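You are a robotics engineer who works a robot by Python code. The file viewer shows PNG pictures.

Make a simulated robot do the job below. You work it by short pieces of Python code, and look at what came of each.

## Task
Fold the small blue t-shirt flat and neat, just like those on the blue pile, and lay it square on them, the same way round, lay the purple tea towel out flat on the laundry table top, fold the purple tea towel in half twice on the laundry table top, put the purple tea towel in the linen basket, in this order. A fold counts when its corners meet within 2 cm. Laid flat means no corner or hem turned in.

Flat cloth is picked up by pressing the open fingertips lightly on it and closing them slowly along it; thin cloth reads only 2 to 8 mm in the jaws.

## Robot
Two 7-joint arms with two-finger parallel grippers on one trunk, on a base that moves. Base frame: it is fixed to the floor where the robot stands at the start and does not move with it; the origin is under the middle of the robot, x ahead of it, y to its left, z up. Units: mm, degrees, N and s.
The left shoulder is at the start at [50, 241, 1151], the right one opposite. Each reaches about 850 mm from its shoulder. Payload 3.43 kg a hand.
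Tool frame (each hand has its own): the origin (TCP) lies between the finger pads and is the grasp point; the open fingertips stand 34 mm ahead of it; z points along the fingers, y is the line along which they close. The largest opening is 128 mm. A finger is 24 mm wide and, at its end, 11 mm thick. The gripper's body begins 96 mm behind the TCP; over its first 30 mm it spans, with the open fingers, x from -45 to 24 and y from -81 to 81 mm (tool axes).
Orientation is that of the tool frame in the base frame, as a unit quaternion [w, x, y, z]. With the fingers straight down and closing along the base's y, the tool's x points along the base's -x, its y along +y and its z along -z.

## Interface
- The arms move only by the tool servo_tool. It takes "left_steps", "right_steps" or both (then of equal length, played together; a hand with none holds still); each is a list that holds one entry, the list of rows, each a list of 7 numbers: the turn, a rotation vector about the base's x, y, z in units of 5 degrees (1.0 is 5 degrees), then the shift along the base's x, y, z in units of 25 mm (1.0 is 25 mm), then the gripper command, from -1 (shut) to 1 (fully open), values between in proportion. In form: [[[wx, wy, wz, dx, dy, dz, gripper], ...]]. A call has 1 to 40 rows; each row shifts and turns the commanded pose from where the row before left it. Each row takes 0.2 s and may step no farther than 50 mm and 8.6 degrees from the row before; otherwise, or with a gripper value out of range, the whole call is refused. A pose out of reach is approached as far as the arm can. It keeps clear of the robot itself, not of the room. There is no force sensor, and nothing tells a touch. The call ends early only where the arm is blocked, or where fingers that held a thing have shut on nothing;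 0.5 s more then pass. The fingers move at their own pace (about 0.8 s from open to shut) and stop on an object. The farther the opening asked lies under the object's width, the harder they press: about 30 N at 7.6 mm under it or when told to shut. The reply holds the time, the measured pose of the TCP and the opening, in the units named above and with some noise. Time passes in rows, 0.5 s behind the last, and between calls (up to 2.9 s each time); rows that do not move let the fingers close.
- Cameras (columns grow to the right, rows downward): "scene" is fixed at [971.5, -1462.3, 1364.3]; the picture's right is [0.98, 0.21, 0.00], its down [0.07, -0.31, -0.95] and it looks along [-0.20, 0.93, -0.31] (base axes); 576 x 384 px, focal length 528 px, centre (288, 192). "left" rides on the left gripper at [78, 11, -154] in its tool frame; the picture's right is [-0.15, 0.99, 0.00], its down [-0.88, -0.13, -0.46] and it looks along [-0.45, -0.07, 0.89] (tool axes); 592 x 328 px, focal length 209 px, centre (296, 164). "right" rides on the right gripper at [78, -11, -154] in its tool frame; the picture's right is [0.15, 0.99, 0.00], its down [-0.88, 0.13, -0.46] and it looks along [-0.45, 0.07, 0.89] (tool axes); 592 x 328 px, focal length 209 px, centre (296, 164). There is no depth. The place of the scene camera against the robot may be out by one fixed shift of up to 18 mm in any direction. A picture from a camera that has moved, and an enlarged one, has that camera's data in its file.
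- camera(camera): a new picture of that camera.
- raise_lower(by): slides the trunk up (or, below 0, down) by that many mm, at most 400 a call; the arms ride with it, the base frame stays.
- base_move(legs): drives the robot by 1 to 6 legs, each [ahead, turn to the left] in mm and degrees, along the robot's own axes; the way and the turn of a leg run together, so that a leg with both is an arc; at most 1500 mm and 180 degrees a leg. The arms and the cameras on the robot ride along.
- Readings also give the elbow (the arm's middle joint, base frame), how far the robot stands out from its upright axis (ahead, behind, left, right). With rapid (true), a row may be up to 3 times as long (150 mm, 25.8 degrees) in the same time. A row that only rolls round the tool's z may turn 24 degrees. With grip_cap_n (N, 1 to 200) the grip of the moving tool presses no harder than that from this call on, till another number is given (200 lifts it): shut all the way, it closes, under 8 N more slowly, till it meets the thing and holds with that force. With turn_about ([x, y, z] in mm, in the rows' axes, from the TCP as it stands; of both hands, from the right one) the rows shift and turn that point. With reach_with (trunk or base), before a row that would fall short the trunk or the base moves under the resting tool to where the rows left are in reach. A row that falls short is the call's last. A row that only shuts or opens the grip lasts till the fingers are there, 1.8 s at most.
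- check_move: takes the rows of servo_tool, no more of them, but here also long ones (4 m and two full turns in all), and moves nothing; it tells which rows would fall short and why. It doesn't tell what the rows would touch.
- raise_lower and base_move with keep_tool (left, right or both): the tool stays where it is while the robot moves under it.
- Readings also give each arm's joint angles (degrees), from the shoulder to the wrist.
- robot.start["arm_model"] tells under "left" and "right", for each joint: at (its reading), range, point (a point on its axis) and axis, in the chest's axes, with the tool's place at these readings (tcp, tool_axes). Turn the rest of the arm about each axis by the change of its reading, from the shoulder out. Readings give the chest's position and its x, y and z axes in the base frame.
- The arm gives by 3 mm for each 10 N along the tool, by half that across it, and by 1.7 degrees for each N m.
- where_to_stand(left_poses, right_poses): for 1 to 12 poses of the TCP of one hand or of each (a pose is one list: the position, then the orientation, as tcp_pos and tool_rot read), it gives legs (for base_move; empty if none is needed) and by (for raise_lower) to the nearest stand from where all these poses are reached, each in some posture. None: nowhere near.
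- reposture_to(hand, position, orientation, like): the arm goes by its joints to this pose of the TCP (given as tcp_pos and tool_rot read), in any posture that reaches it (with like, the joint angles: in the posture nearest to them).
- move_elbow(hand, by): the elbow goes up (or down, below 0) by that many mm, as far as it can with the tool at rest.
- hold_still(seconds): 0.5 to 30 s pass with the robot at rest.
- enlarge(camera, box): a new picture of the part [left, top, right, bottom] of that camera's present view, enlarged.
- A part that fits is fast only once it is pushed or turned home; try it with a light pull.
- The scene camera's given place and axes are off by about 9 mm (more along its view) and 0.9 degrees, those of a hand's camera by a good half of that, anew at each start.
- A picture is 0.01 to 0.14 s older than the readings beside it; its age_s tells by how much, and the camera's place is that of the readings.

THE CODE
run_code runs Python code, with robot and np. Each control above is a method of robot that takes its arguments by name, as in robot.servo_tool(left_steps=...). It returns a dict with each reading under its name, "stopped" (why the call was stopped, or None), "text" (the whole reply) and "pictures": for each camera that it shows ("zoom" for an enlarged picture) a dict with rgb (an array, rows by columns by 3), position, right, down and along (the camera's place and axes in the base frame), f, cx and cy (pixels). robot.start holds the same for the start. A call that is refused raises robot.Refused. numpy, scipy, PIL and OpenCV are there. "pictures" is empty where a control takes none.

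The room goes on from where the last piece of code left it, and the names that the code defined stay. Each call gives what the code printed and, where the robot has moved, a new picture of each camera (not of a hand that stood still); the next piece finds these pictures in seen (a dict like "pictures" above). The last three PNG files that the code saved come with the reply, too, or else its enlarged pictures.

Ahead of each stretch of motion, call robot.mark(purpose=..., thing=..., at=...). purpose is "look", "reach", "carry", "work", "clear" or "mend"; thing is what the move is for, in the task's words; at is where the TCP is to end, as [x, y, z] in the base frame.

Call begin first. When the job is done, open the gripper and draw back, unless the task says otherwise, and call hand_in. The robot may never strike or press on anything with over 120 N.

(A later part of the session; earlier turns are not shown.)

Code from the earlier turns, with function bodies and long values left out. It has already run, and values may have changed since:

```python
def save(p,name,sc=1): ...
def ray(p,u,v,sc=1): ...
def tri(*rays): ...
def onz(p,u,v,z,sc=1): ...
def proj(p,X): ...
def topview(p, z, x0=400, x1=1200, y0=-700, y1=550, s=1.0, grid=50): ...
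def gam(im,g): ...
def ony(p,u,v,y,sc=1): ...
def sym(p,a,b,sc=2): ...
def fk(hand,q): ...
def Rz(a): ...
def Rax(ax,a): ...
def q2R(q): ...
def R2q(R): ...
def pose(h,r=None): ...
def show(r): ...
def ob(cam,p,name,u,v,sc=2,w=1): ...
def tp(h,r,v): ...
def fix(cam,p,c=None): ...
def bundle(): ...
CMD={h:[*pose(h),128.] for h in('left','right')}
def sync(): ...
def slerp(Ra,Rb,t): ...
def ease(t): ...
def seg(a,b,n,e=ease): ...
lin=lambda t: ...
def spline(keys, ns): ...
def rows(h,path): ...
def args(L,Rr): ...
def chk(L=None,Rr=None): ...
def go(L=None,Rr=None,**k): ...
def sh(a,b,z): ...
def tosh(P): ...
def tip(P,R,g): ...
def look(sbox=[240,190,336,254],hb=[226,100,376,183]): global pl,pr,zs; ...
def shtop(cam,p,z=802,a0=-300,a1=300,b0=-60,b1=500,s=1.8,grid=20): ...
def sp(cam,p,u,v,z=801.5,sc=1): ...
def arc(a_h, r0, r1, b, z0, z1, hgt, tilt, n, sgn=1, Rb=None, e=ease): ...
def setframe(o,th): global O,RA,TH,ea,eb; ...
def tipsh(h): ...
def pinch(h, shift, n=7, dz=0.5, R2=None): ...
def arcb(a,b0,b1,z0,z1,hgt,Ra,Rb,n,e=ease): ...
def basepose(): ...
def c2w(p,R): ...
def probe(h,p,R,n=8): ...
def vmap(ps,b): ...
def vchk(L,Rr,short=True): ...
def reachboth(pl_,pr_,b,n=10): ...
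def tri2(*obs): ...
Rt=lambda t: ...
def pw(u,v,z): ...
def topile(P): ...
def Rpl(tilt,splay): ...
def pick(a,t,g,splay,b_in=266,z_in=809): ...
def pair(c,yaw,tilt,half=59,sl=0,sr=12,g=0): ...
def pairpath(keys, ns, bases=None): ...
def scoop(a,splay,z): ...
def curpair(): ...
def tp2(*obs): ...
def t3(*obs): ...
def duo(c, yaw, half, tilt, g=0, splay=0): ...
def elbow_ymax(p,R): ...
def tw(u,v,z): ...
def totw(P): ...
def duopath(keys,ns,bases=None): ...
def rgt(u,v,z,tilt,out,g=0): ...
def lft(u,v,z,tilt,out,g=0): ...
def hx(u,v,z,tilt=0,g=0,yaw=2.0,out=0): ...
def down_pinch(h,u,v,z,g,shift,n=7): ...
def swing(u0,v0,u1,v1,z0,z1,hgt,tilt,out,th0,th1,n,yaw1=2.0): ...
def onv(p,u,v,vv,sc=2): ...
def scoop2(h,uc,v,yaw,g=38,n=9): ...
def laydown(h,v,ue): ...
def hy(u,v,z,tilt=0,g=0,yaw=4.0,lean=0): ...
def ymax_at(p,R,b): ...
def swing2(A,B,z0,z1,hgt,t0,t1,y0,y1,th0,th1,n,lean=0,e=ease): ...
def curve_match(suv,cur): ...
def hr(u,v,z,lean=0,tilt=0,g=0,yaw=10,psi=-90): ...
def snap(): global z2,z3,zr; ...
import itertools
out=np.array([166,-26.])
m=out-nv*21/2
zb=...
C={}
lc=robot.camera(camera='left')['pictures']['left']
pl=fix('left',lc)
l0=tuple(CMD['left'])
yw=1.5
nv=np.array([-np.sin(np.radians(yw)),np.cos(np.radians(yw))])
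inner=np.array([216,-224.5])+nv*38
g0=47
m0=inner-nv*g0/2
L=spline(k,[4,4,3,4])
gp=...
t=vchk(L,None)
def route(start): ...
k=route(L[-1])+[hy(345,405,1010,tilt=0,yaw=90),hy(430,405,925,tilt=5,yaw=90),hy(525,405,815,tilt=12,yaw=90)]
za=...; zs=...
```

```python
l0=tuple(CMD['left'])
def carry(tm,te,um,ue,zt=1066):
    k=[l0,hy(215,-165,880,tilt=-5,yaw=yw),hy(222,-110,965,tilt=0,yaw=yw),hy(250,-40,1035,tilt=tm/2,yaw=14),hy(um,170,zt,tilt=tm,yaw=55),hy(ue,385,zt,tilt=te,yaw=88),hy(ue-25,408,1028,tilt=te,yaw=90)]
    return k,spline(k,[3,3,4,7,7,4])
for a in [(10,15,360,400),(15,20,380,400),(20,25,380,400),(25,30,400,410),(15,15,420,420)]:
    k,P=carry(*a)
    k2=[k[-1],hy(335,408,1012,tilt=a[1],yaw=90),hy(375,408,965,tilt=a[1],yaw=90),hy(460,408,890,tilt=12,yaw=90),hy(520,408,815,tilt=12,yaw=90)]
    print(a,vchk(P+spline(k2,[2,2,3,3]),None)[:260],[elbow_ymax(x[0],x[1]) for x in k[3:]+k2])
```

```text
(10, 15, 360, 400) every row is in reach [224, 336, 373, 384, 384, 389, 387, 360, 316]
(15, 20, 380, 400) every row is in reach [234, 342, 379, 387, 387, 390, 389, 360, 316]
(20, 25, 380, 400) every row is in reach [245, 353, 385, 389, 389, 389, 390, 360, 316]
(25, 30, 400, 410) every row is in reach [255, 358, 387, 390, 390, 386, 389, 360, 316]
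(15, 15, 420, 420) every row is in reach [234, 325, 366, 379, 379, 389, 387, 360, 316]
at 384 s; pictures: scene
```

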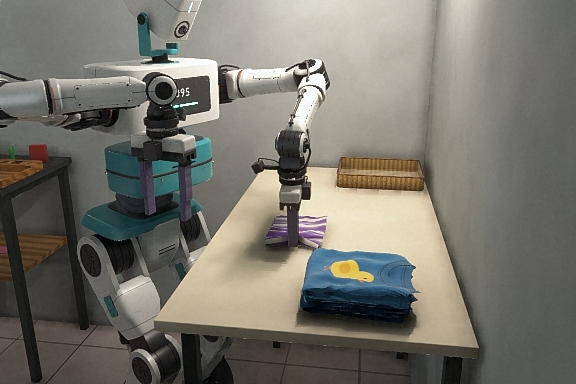

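```python
k=[l0,hy(215,-165,880,tilt=-5,yaw=yw),hy(222,-110,965,tilt=0,yaw=yw),hy(250,-40,1038,tilt=5,yaw=14),hy(360,170,1072,tilt=10,yaw=55),hy(395,365,1072,tilt=14,yaw=86),hy(385,408,1055,tilt=14,yaw=90)]
L=spline(k,[4,3,4,7,7,4])
t=vchk(L,None);print(t)
if 'every row' in t:
    robot.mark(purpose='carry',thing='purple tea towel',at=L[-1][0].round().tolist())
    r=go(L,None)
    za=robot.enlarge(camera='left',box=[216,40,376,160])['pictures']['zoom'];save(dict(za,rgb=(255*(za['rgb']/255.)**0.65).astype(np.uint8)),'z1.png',2)
    zs=robot.enlarge(camera='scene',box=[315,90,445,200])['pictures']['zoom'];save(dict(zs,rgb=(255*(zs['rgb']/255.)**0.7).astype(np.uint8)),'z3.png',2)
```

```text
every row is in reach
stopped: None clock 390.2 base [283.0, -113.8, -25.7] chest [283.1, -113.5, 1152.6]
left [ 845.   355.6 1089.4] z [ 0.24  0.02 -0.97] y [-0.97 -0.06 -0.24] gap 3.1 q [136, 98, -96, 85, 75, -115, 101] elb [552.0, 368.0, 1134.0]
right [ 495.5 -475.4  978.5] z [-0. -0. -1.] y [ 0.98 -0.2  -0.  ] gap 79.9 q [110, 60, -100, 128, -77, 91, -38] elb [257.0, -657.0, 1208.0]
 err left [ 0.  -0.9  1.4] [0.3 0.3 0. ]
at 391 s; pictures: scene, left, z1.png, z3.png
```

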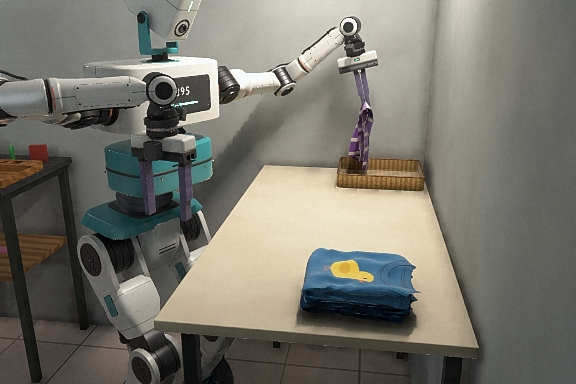

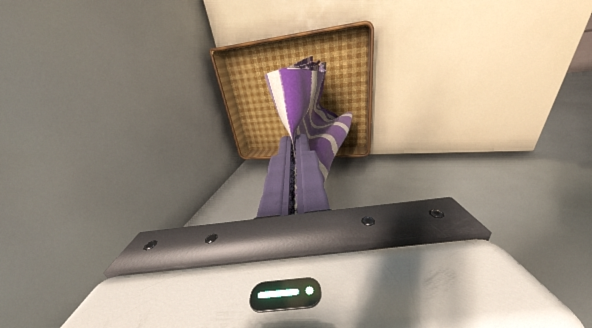

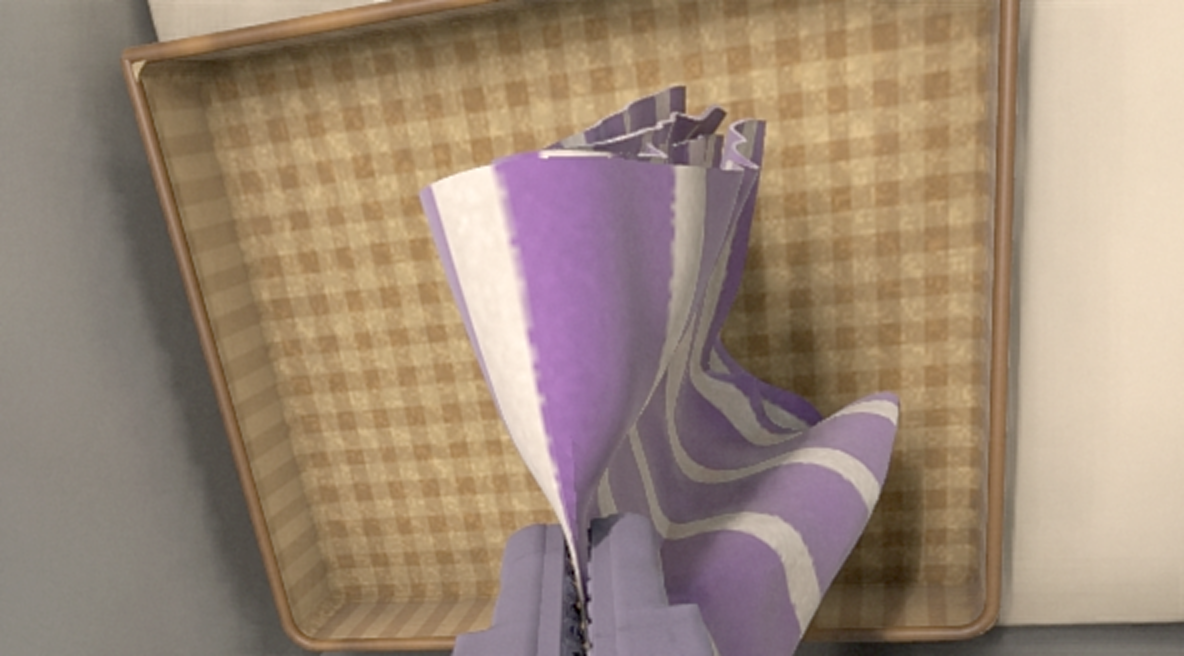

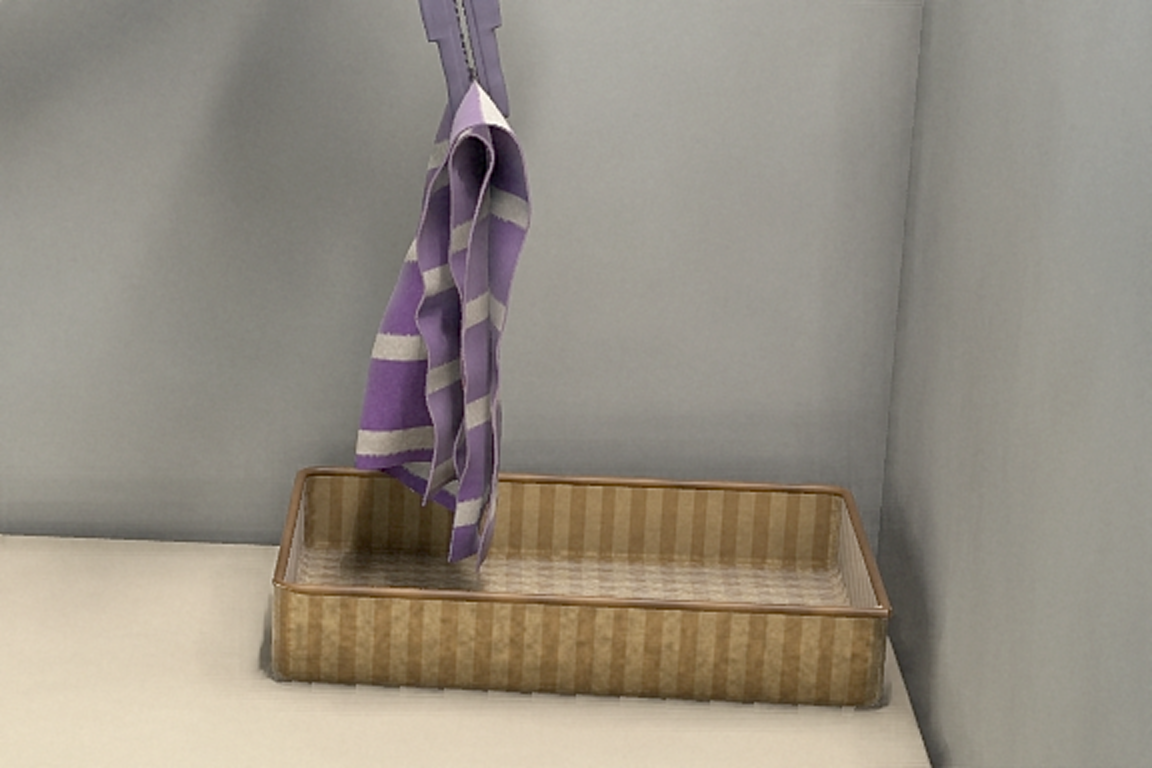

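```python
zs2=robot.enlarge(camera='scene',box=[345,138,381,176])['pictures']['zoom'];save(dict(zs2,rgb=(255*(zs2['rgb']/255.)**0.55).astype(np.uint8)),'z1.png',2)
zb=robot.enlarge(camera='left',box=[286,48,346,82])['pictures']['zoom'];save(dict(zb,rgb=(255*(zb['rgb']/255.)**0.6).astype(np.uint8)),'z2.png',2)
zs3=robot.enlarge(camera='scene',box=[345,96,387,142])['pictures']['zoom'];save(dict(zs3,rgb=(255*(zs3['rgb']/255.)**0.55).astype(np.uint8)),'z3.png',2)
```

```text
at 392 s; pictures: z1.png, z2.png, z3.png
```

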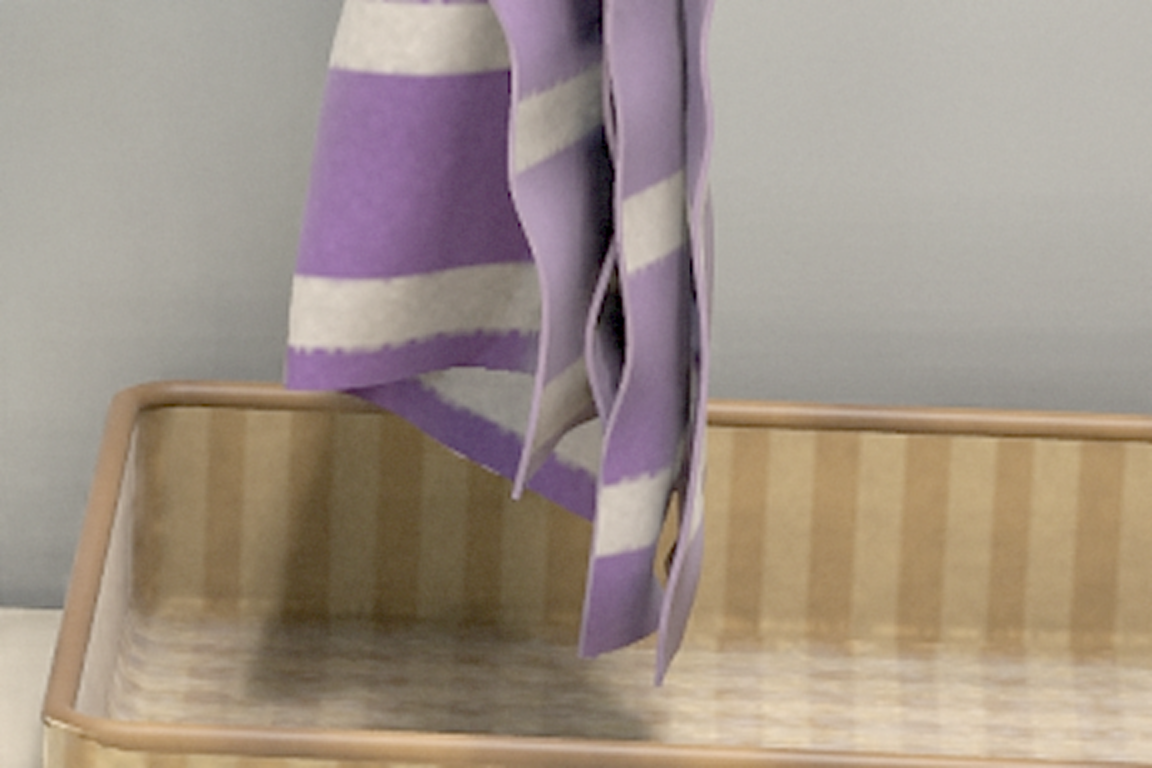

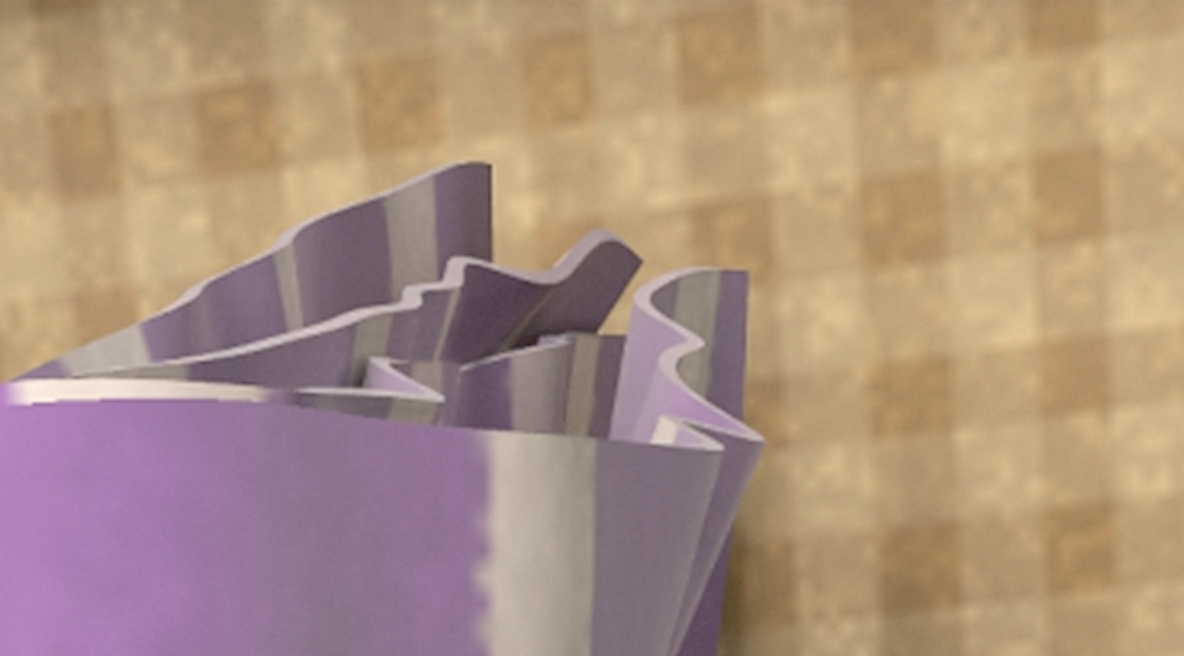

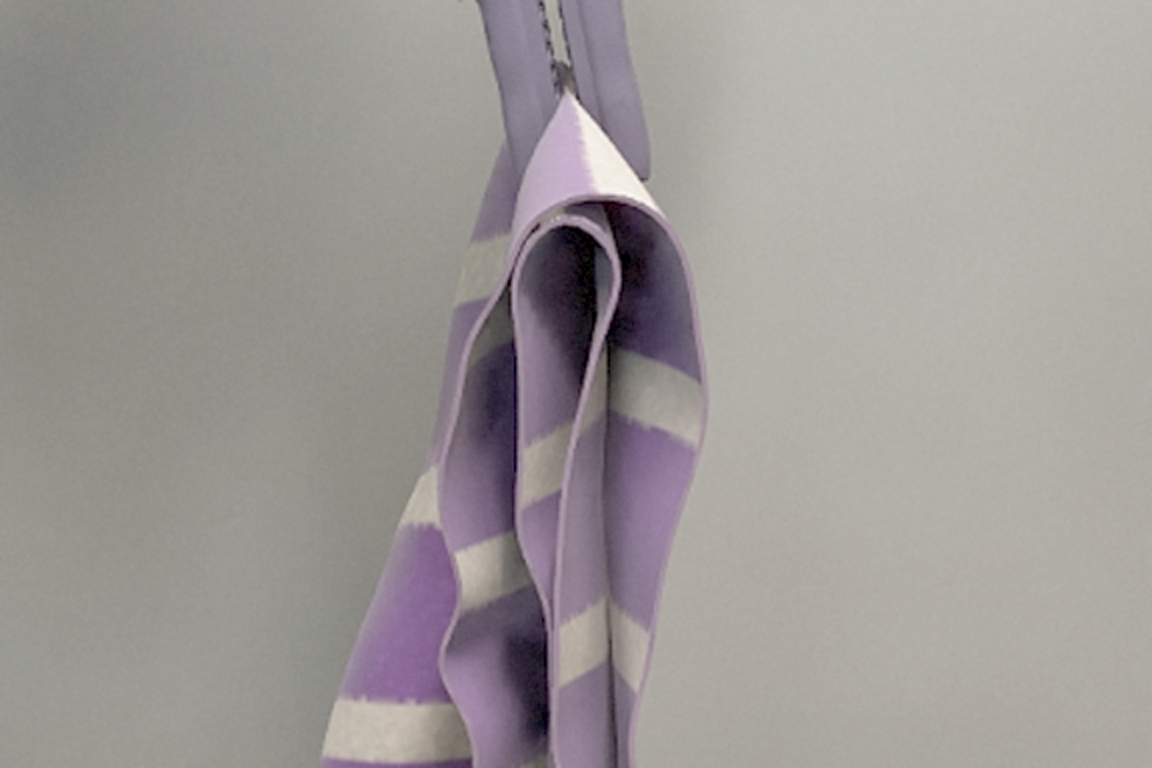

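```python
for nm,a,b in [('L1',(490,165),(659,686)),('L2',(641,261),(585,658)),('L4',(748,271),(516,498))]:
    P,e=t3(('left',zb,*a),('scene',zs2,*b));print(nm,totw(P),e)
P,e=t3(('left',za,898,398),('scene',zs2,287,386));print('top tube',totw(P),e)
pl=fix('left',za)
print('rim',[totw(onz(pl,u,v,845,2)).tolist() for u,v in [(128,52),(290,640),(992,625),(1010,10),(480,3)]])
print('floor',[totw(onz(pl,u,v,801,2)).tolist() for u,v in [(205,85),(335,598),(978,580),(980,10)]])
```

```text
L1 [394.2 330.9 848.9] [1.3, 1.3]
L2 [381.5 340.1 850.6] [1.5, 1.5]
L4 [369.1 341.1 877.8] [1.3, 1.3]
top tube [327.9 425.9 873.8] [1.1, 1.1]
rim [[578.8, 294.4, 845.0], [581.0, 518.5, 845.0], [294.6, 520.0, 845.0], [293.9, 323.3, 845.0], [451.7, 298.5, 845.0]]
floor [[578.2, 305.7, 801.0], [579.7, 518.6, 801.0], [296.6, 521.0, 801.0], [299.3, 321.6, 801.0]]
at 392 s; pictures: none, as the robot has not moved
```

```python
l0=tuple(CMD['left'])
k=[l0,hy(358,408,1032,tilt=14,yaw=76),hy(344,408,1013,tilt=14,yaw=69)]
L=spline(k,[4,4])
k2=[k[-1],hy(347,408,998,tilt=14,yaw=69),hy(350,408,976,tilt=14,yaw=70)]
k3=[k2[-1],hy(385,409,945,tilt=10,yaw=78),hy(445,410,880,tilt=8,yaw=88),hy(505,410,815,tilt=8,yaw=90)]
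t=vchk(L+spline(k2,[3,4])+spline(k3,[3,4,4]),None);print(t,[elbow_ymax(x[0],x[1]) for x in k+k2+k3])
if 'every row' in t:
    robot.mark(purpose='carry',thing='purple tea towel',at=k3[-1][0].round().tolist())
    r=go(L,None)
    za=robot.enlarge(camera='left',box=[216,30,376,160])['pictures']['zoom'];save(dict(za,rgb=(255*(za['rgb']/255.)**0.65).astype(np.uint8)),'z1.png',2)
    zs=robot.enlarge(camera='scene',box=[315,115,405,195])['pictures']['zoom'];save(dict(zs,rgb=(255*(zs['rgb']/255.)**0.7).astype(np.uint8)),'z3.png',2)
```

```text
every row is in reach [378, 386, 388, 388, 388, 389, 389, 382, 359, 313]
stopped: None clock 394.0 base [283.0, -113.8, -25.7] chest [283.0, -113.4, 1150.3]
left [ 803.9  356.8 1046.8] z [ 0.23 -0.07 -0.97] y [-0.93  0.29 -0.24] gap 3.1 q [119, 109, -84, 93, 84, -110, 81] elb [498.0, 384.0, 1113.0]
right [ 495.5 -475.3  978.4] z [-0. -0. -1.] y [ 0.98 -0.2  -0.  ] gap 79.9 q [110, 60, -100, 128, -77, 91, -38] elb [257.0, -656.0, 1207.0]
 err left [-0.5  0.   0.8] [0.3 0.2 0.2]
at 395 s; pictures: scene, left, z1.png, z3.png
```

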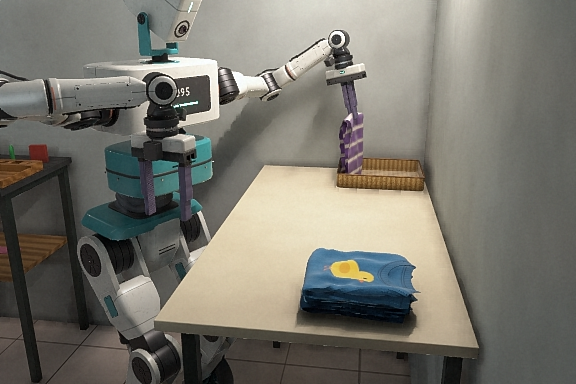

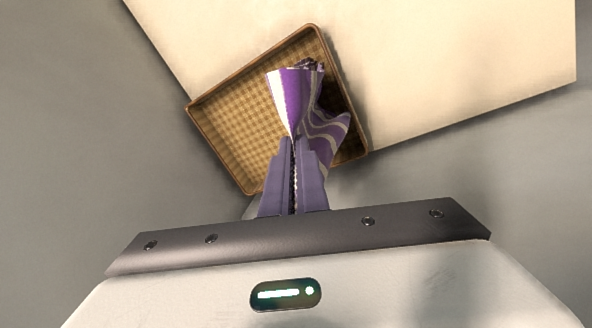

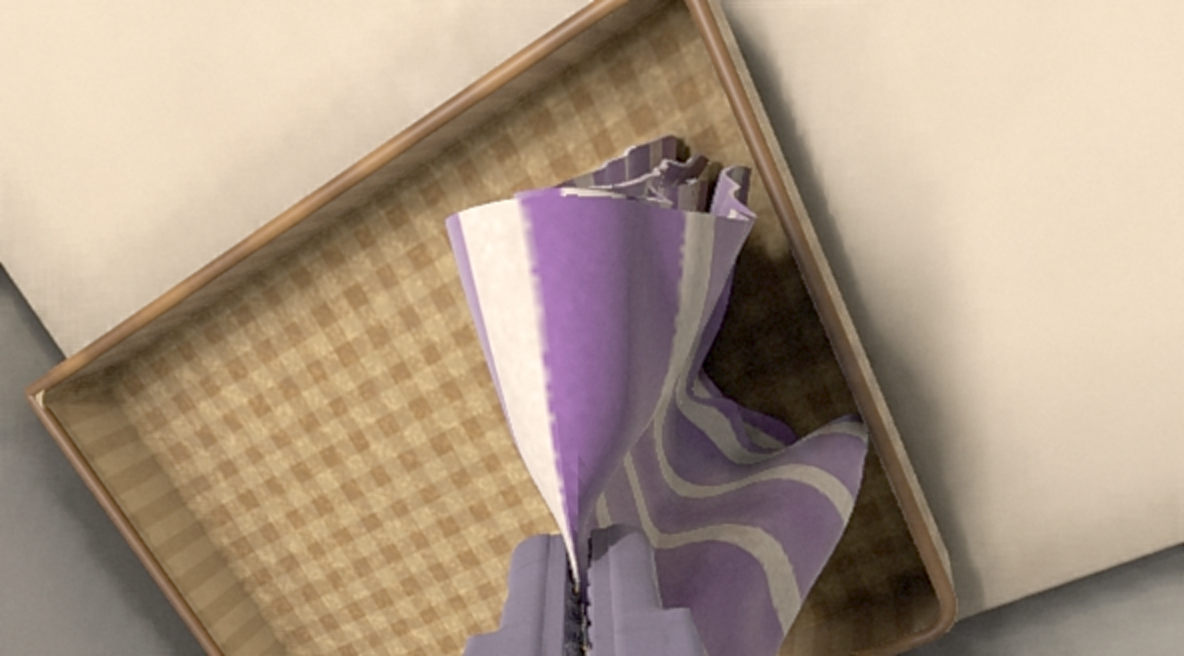

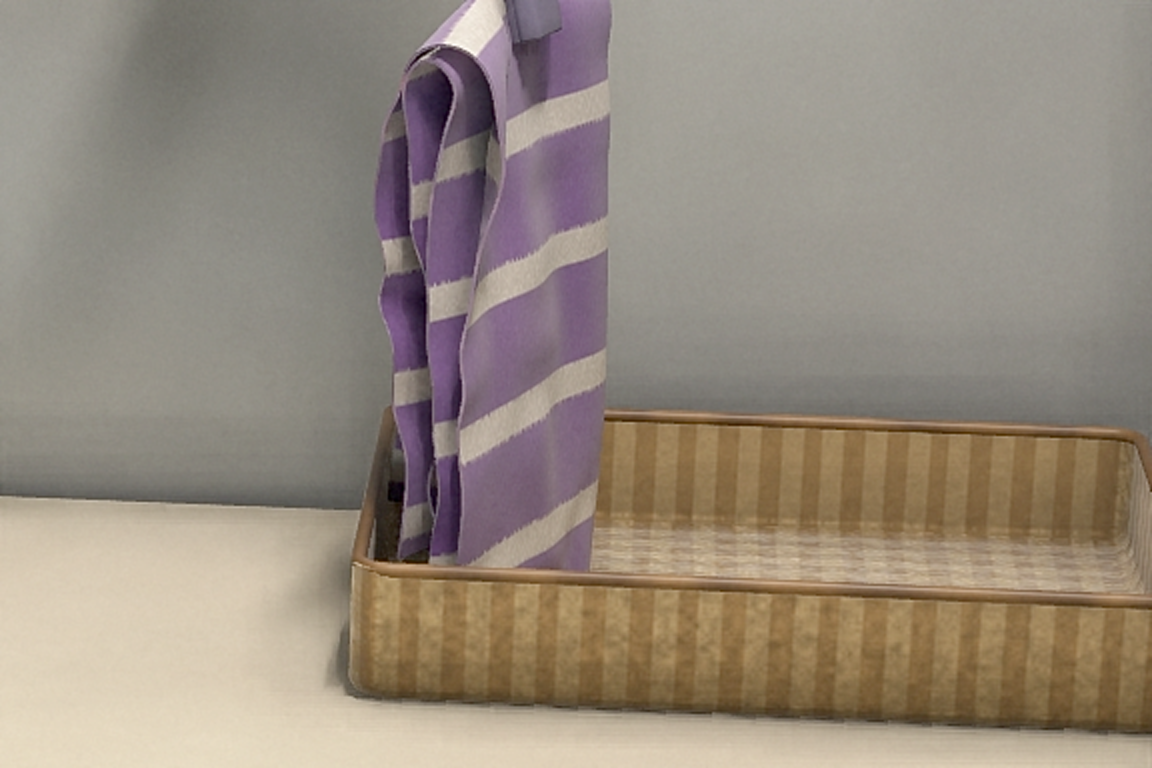

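```python
l0=tuple(CMD['left'])
k2=[l0,hy(346,408,998,tilt=14,yaw=69),hy(348,408,976,tilt=14,yaw=70)]
L=spline(k2,[3,4])
r=go(L,None)
za=robot.enlarge(camera='left',box=[226,30,366,160])['pictures']['zoom'];save(dict(za,rgb=(255*(za['rgb']/255.)**0.6).astype(np.uint8)),'z1.png',2)
zb=robot.enlarge(camera='left',box=[280,44,350,84])['pictures']['zoom'];save(dict(zb,rgb=(255*(zb['rgb']/255.)**0.5).astype(np.uint8)),'z2.png',2)
zs=robot.enlarge(camera='scene',box=[315,115,405,195])['pictures']['zoom'];save(dict(zs,rgb=(255*(zs['rgb']/255.)**0.7).astype(np.uint8)),'z3.png',2)
```

```text
stopped: None clock 398.2 base [283.0, -113.8, -25.7] chest [283.0, -113.5, 1149.8]
left [ 808.5  356.6 1010. ] z [ 0.23 -0.06 -0.97] y [-0.93  0.27 -0.24] gap 3.1 q [112, 111, -87, 95, 85, -101, 82] elb [481.0, 387.0, 1115.0]
right [ 495.5 -475.4  978.6] z [-0.01  0.   -1.  ] y [ 0.98 -0.2  -0.01] gap 79.9 q [111, 60, -100, 128, -77, 91, -38] elb [257.0, -656.0, 1207.0]
 err left [ 0.1 -0.3  1. ] [ 0.3  0.3 -0. ]
at 399 s; pictures: scene, left, z1.png, z2.png, z3.png
```

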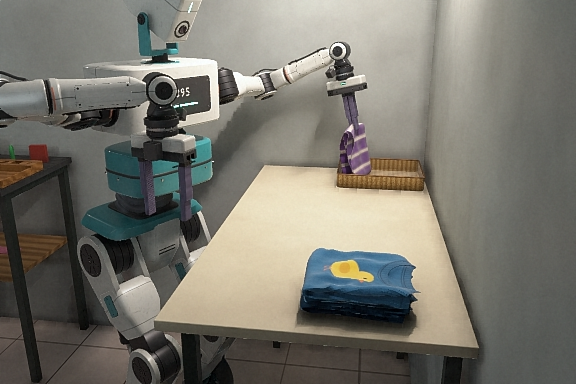

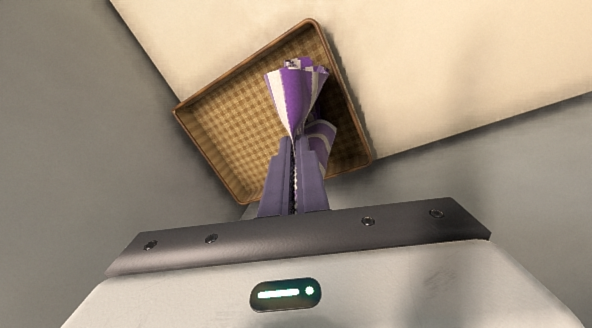

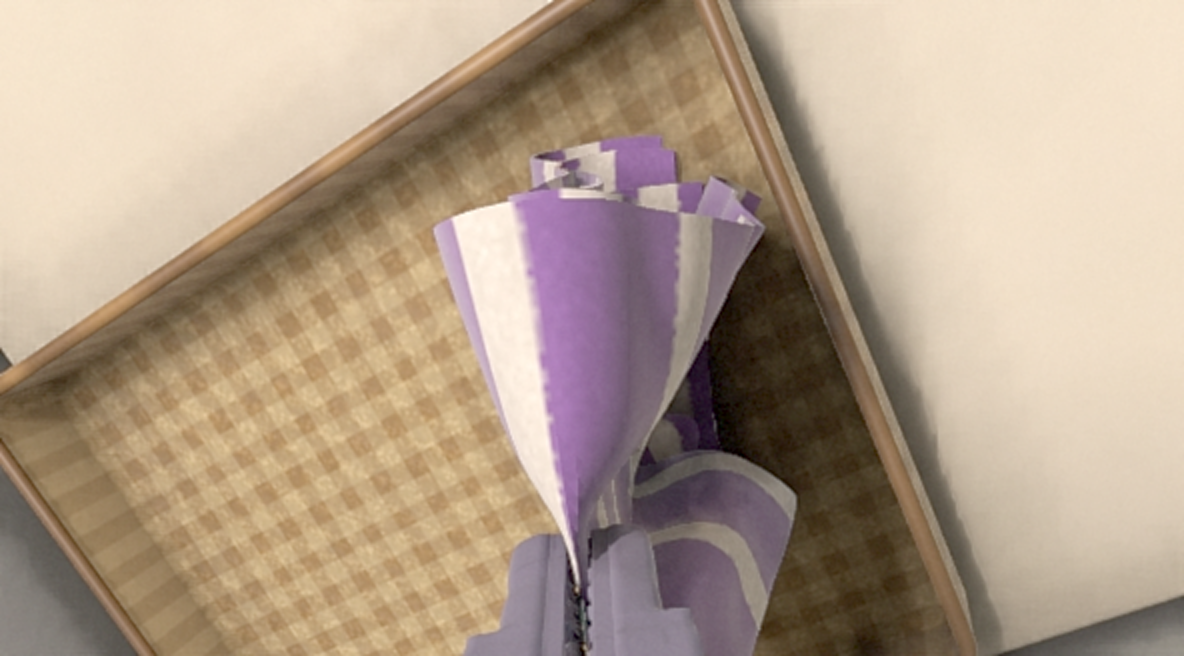

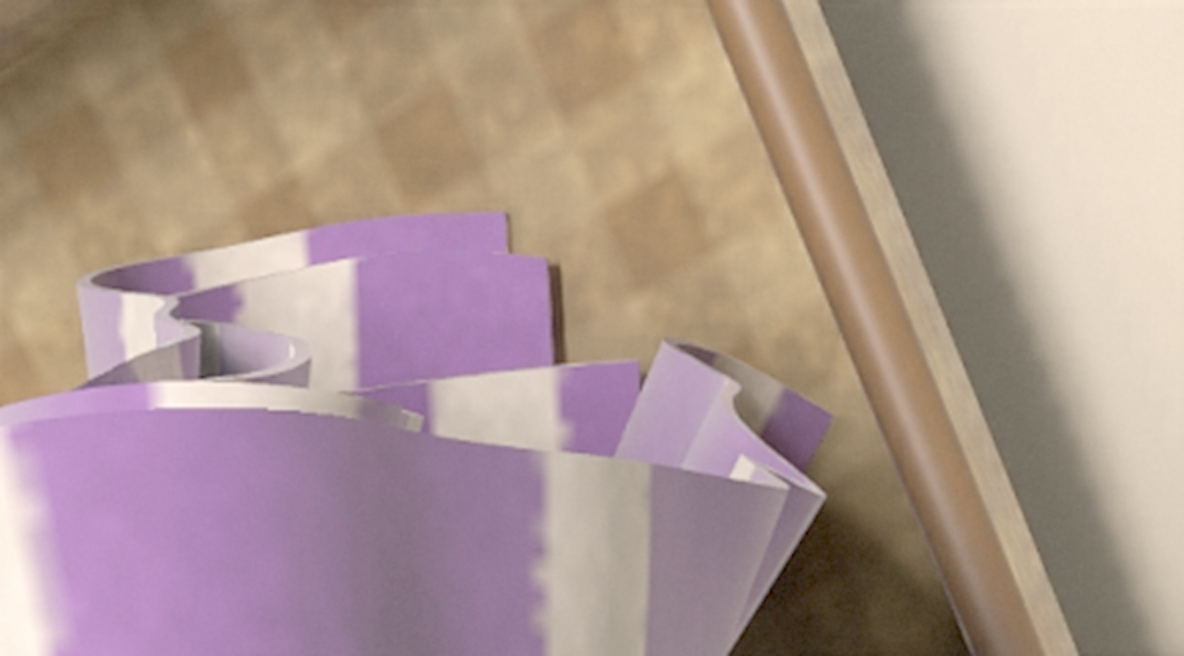

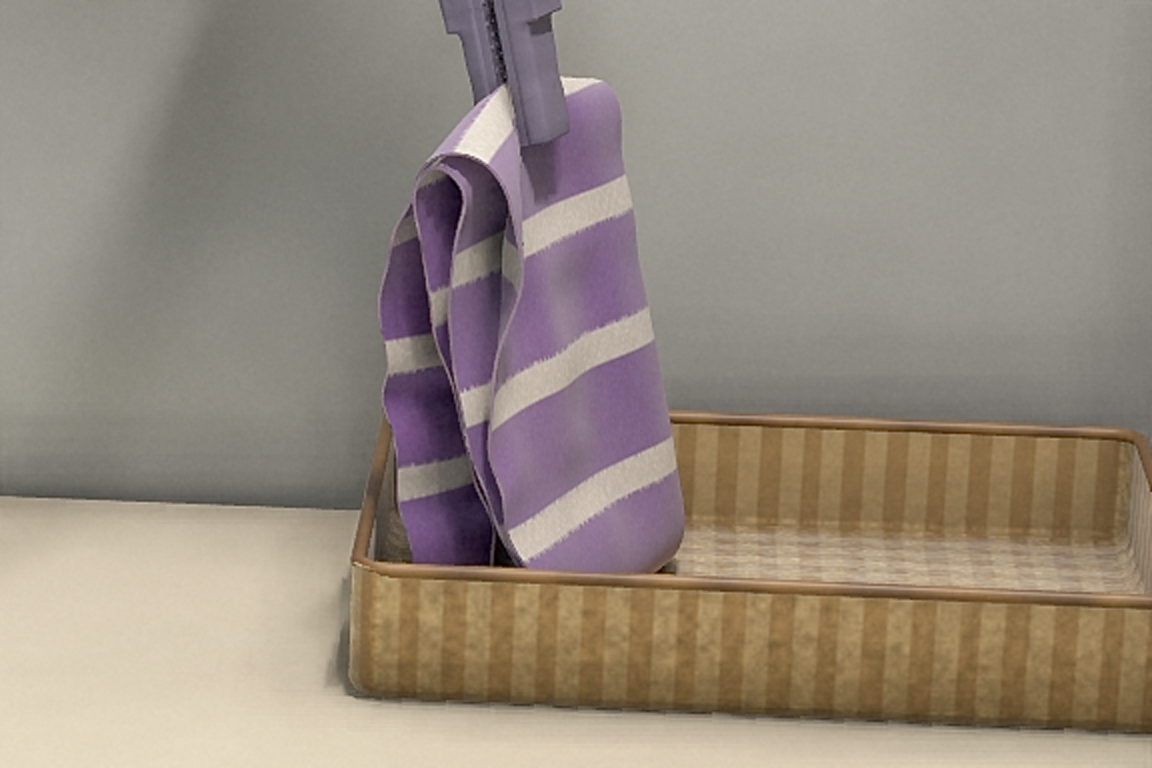

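```python
pl=fix('left',zb)
for nm,u,v in [('L1',507,212),('L2',548,260),('L3',638,361),('L4',831,416),('L1 bulge',80,285)]:
    print(nm,[totw(onz(pl,u,v,z,2)).tolist() for z in (802,810,820)])
pl=fix('left',za)
print('hem',[totw(onz(pl,u,v,803,2)).tolist() for u,v in [(708,340),(720,450),(697,425)]], 'top tube',[totw(onz(pl,797,500,z,2)).tolist() for z in (803,830,860,890)])
zc=robot.enlarge(camera='left',box=[285,95,355,165])['pictures']['zoom'];save(dict(zc,rgb=(255*(zc['rgb']/255.)**0.45).astype(np.uint8)),'z1.png',2)
```

```text
L1 [[325.8, 334.0, 802.0], [324.6, 334.4, 810.0], [322.9, 334.9, 820.0]]
L2 [[324.1, 339.5, 802.0], [322.9, 339.8, 810.0], [321.3, 340.2, 820.0]]
L3 [[320.1, 351.4, 802.0], [318.9, 351.4, 810.0], [317.5, 351.4, 820.0]]
L4 [[305.6, 364.2, 802.0], [304.8, 364.0, 810.0], [303.8, 363.7, 820.0]]
L1 bulge [[366.4, 319.9, 802.0], [364.2, 320.6, 810.0], [361.5, 321.5, 820.0]]
hem [[338.5, 395.6, 803.0], [350.6, 431.2, 803.0], [354.1, 419.8, 803.0]] top tube [[333.4, 458.5, 803.0], [328.5, 450.6, 830.0], [322.9, 441.9, 860.0], [317.4, 433.1, 890.0]]
at 399 s; pictures: z1.png
```

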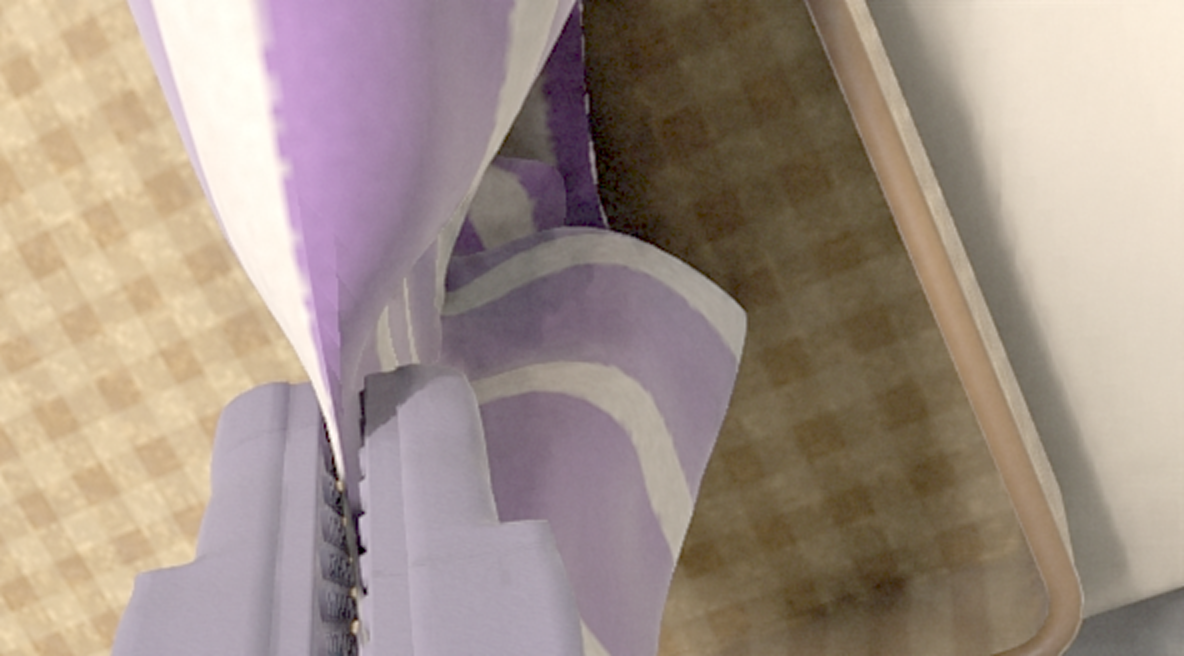

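```python
l0=tuple(CMD['left'])
k=[l0,hy(346,409,1002,tilt=14,yaw=75),hy(338,411,1014,tilt=14,yaw=90)]
L=spline(k,[3,4])
t=vchk(L,None);print(t)
if 'every row' in t:
    r=go(L,None)
    za=robot.enlarge(camera='left',box=[226,30,376,160])['pictures']['zoom'];save(dict(za,rgb=(255*(za['rgb']/255.)**0.6).astype(np.uint8)),'z1.png',2)
    zb=robot.enlarge(camera='left',box=[280,44,350,84])['pictures']['zoom'];save(dict(zb,rgb=(255*(zb['rgb']/255.)**0.5).astype(np.uint8)),'z2.png',2)
    zs=robot.enlarge(camera='scene',box=[315,115,405,195])['pictures']['zoom'];save(dict(zs,rgb=(255*(zs['rgb']/255.)**0.7).astype(np.uint8)),'z3.png',2)
```

```text
every row is in reach
stopped: None clock 400.4 base [283.1, -113.8, -25.7] chest [283.1, -113.5, 1150.0]
left [ 798.3  355.7 1048.2] z [ 0.24  0.02 -0.97] y [-0.97 -0.06 -0.24] gap 3.1 q [103, 110, -74, 98, 85, -105, 104] elb [480.0, 389.0, 1135.0]
right [ 495.6 -475.5  978.6] z [-0. -0. -1.] y [ 0.98 -0.2  -0.  ] gap 79.9 q [111, 60, -100, 128, -77, 91, -38] elb [257.0, -656.0, 1207.0]
 err left [ 0.4 -0.7  1.2] [ 0.3  0.3 -0.2]
at 402 s; pictures: scene, left, z1.png, z2.png, z3.png
```

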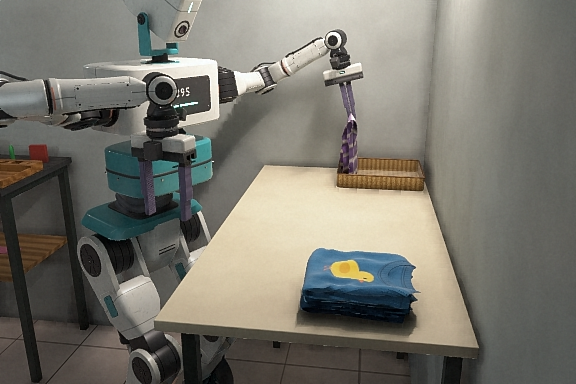

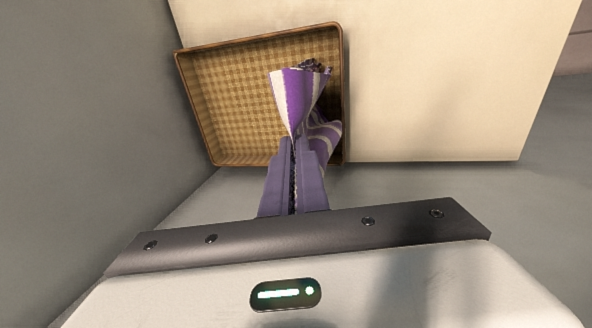

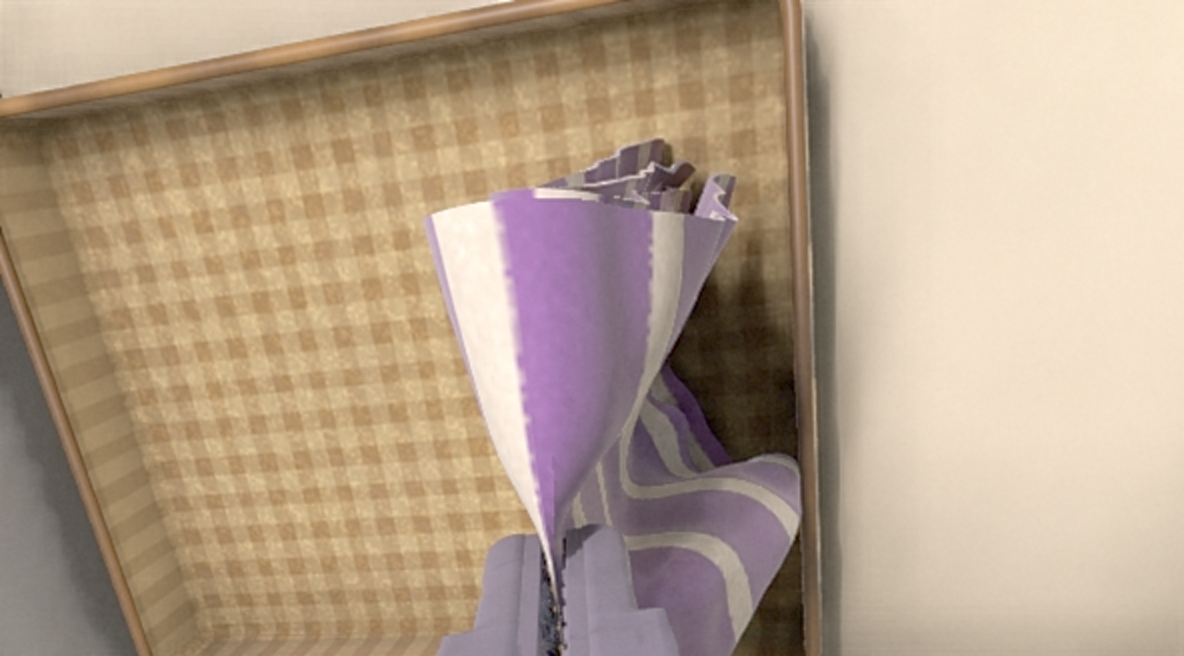

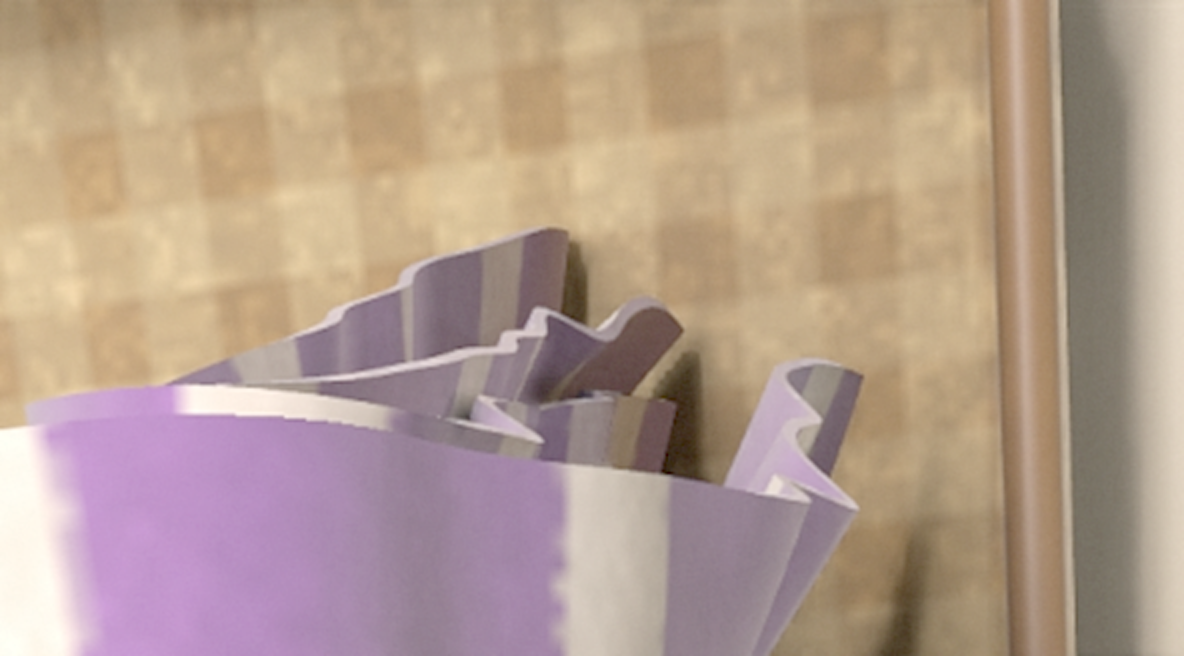

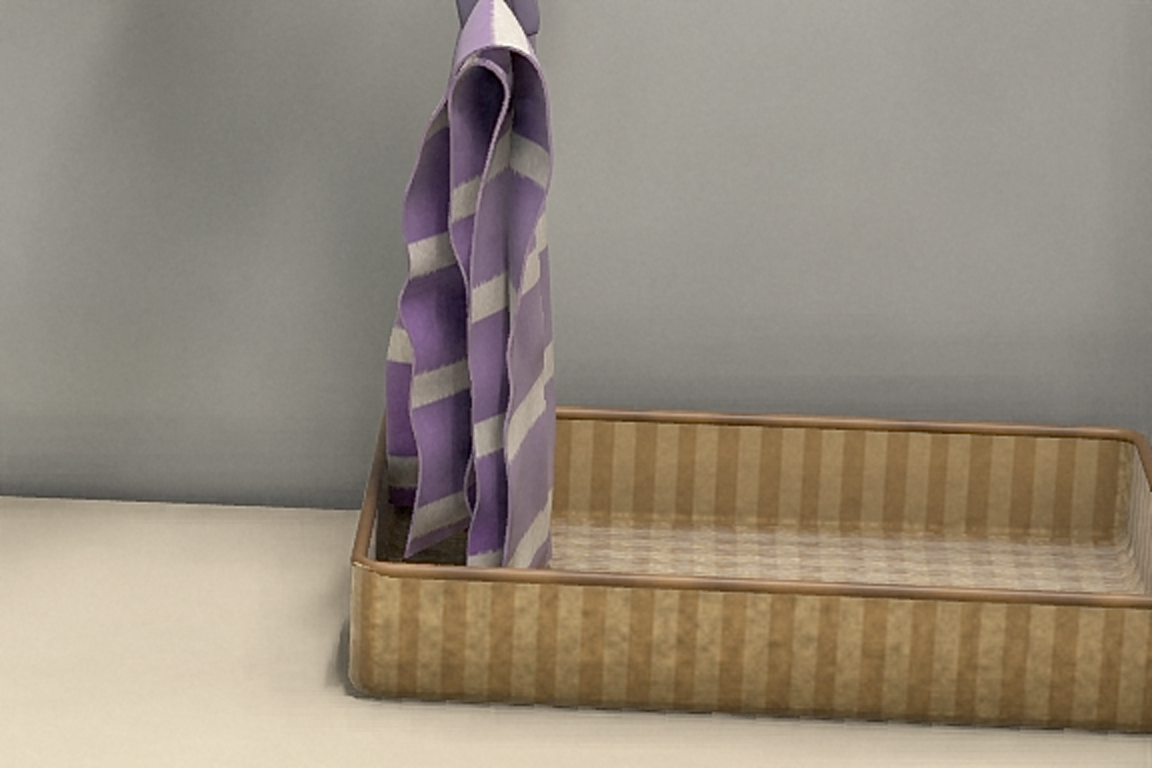

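```python
pl=fix('left',zb)
for nm,u,v,z in [('L1',568,232,808),('L2',683,328,810),('L3',676,401,826),('L4',862,376,837)]: print(nm,totw(onz(pl,u,v,z,2)))
l0=tuple(CMD['left'])
k=[l0,hy(340,411,1001,tilt=14,yaw=90),hy(350,411,990,tilt=14,yaw=90),hy(366,411,981,tilt=14,yaw=90)]
L=spline(k,[3,2,3])
t=vchk(L,None);print(t)
if 'every row' in t:
    r=go(L,None)
    za=robot.enlarge(camera='left',box=[226,30,376,160])['pictures']['zoom'];save(dict(za,rgb=(255*(za['rgb']/255.)**0.6).astype(np.uint8)),'z1.png',2)
    zb=robot.enlarge(camera='left',box=[280,44,350,84])['pictures']['zoom'];save(dict(zb,rgb=(255*(zb['rgb']/255.)**0.5).astype(np.uint8)),'z2.png',2)
    zs=robot.enlarge(camera='scene',box=[315,115,405,195])['pictures']['zoom'];save(dict(zs,rgb=(255*(zs['rgb']/255.)**0.7).astype(np.uint8)),'z3.png',2)
```

```text
L1 [342.3 337.4 808. ]
L2 [330.9 347.8 810. ]
L3 [330.1 353.5 826. ]
L4 [310.7 352.8 837. ]
every row is in reach
stopped: None clock 403.5 base [283.1, -113.8, -25.7] chest [283.1, -113.5, 1150.0]
left [ 825.4  357.6 1014.6] z [ 0.24  0.02 -0.97] y [-0.97 -0.06 -0.24] gap 3.1 q [101, 108, -80, 95, 84, -98, 104] elb [490.0, 387.0, 1138.0]
right [ 495.5 -475.5  978.5] z [-0.01  0.   -1.  ] y [ 0.98 -0.2  -0.01] gap 79.9 q [111, 60, -100, 128, -77, 91, -38] elb [257.0, -656.0, 1207.0]
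 err left [-0.4 -0.6  0.6] [0.3 0.3 0.2]
at 404 s; pictures: scene, left, z1.png, z2.png, z3.png
```

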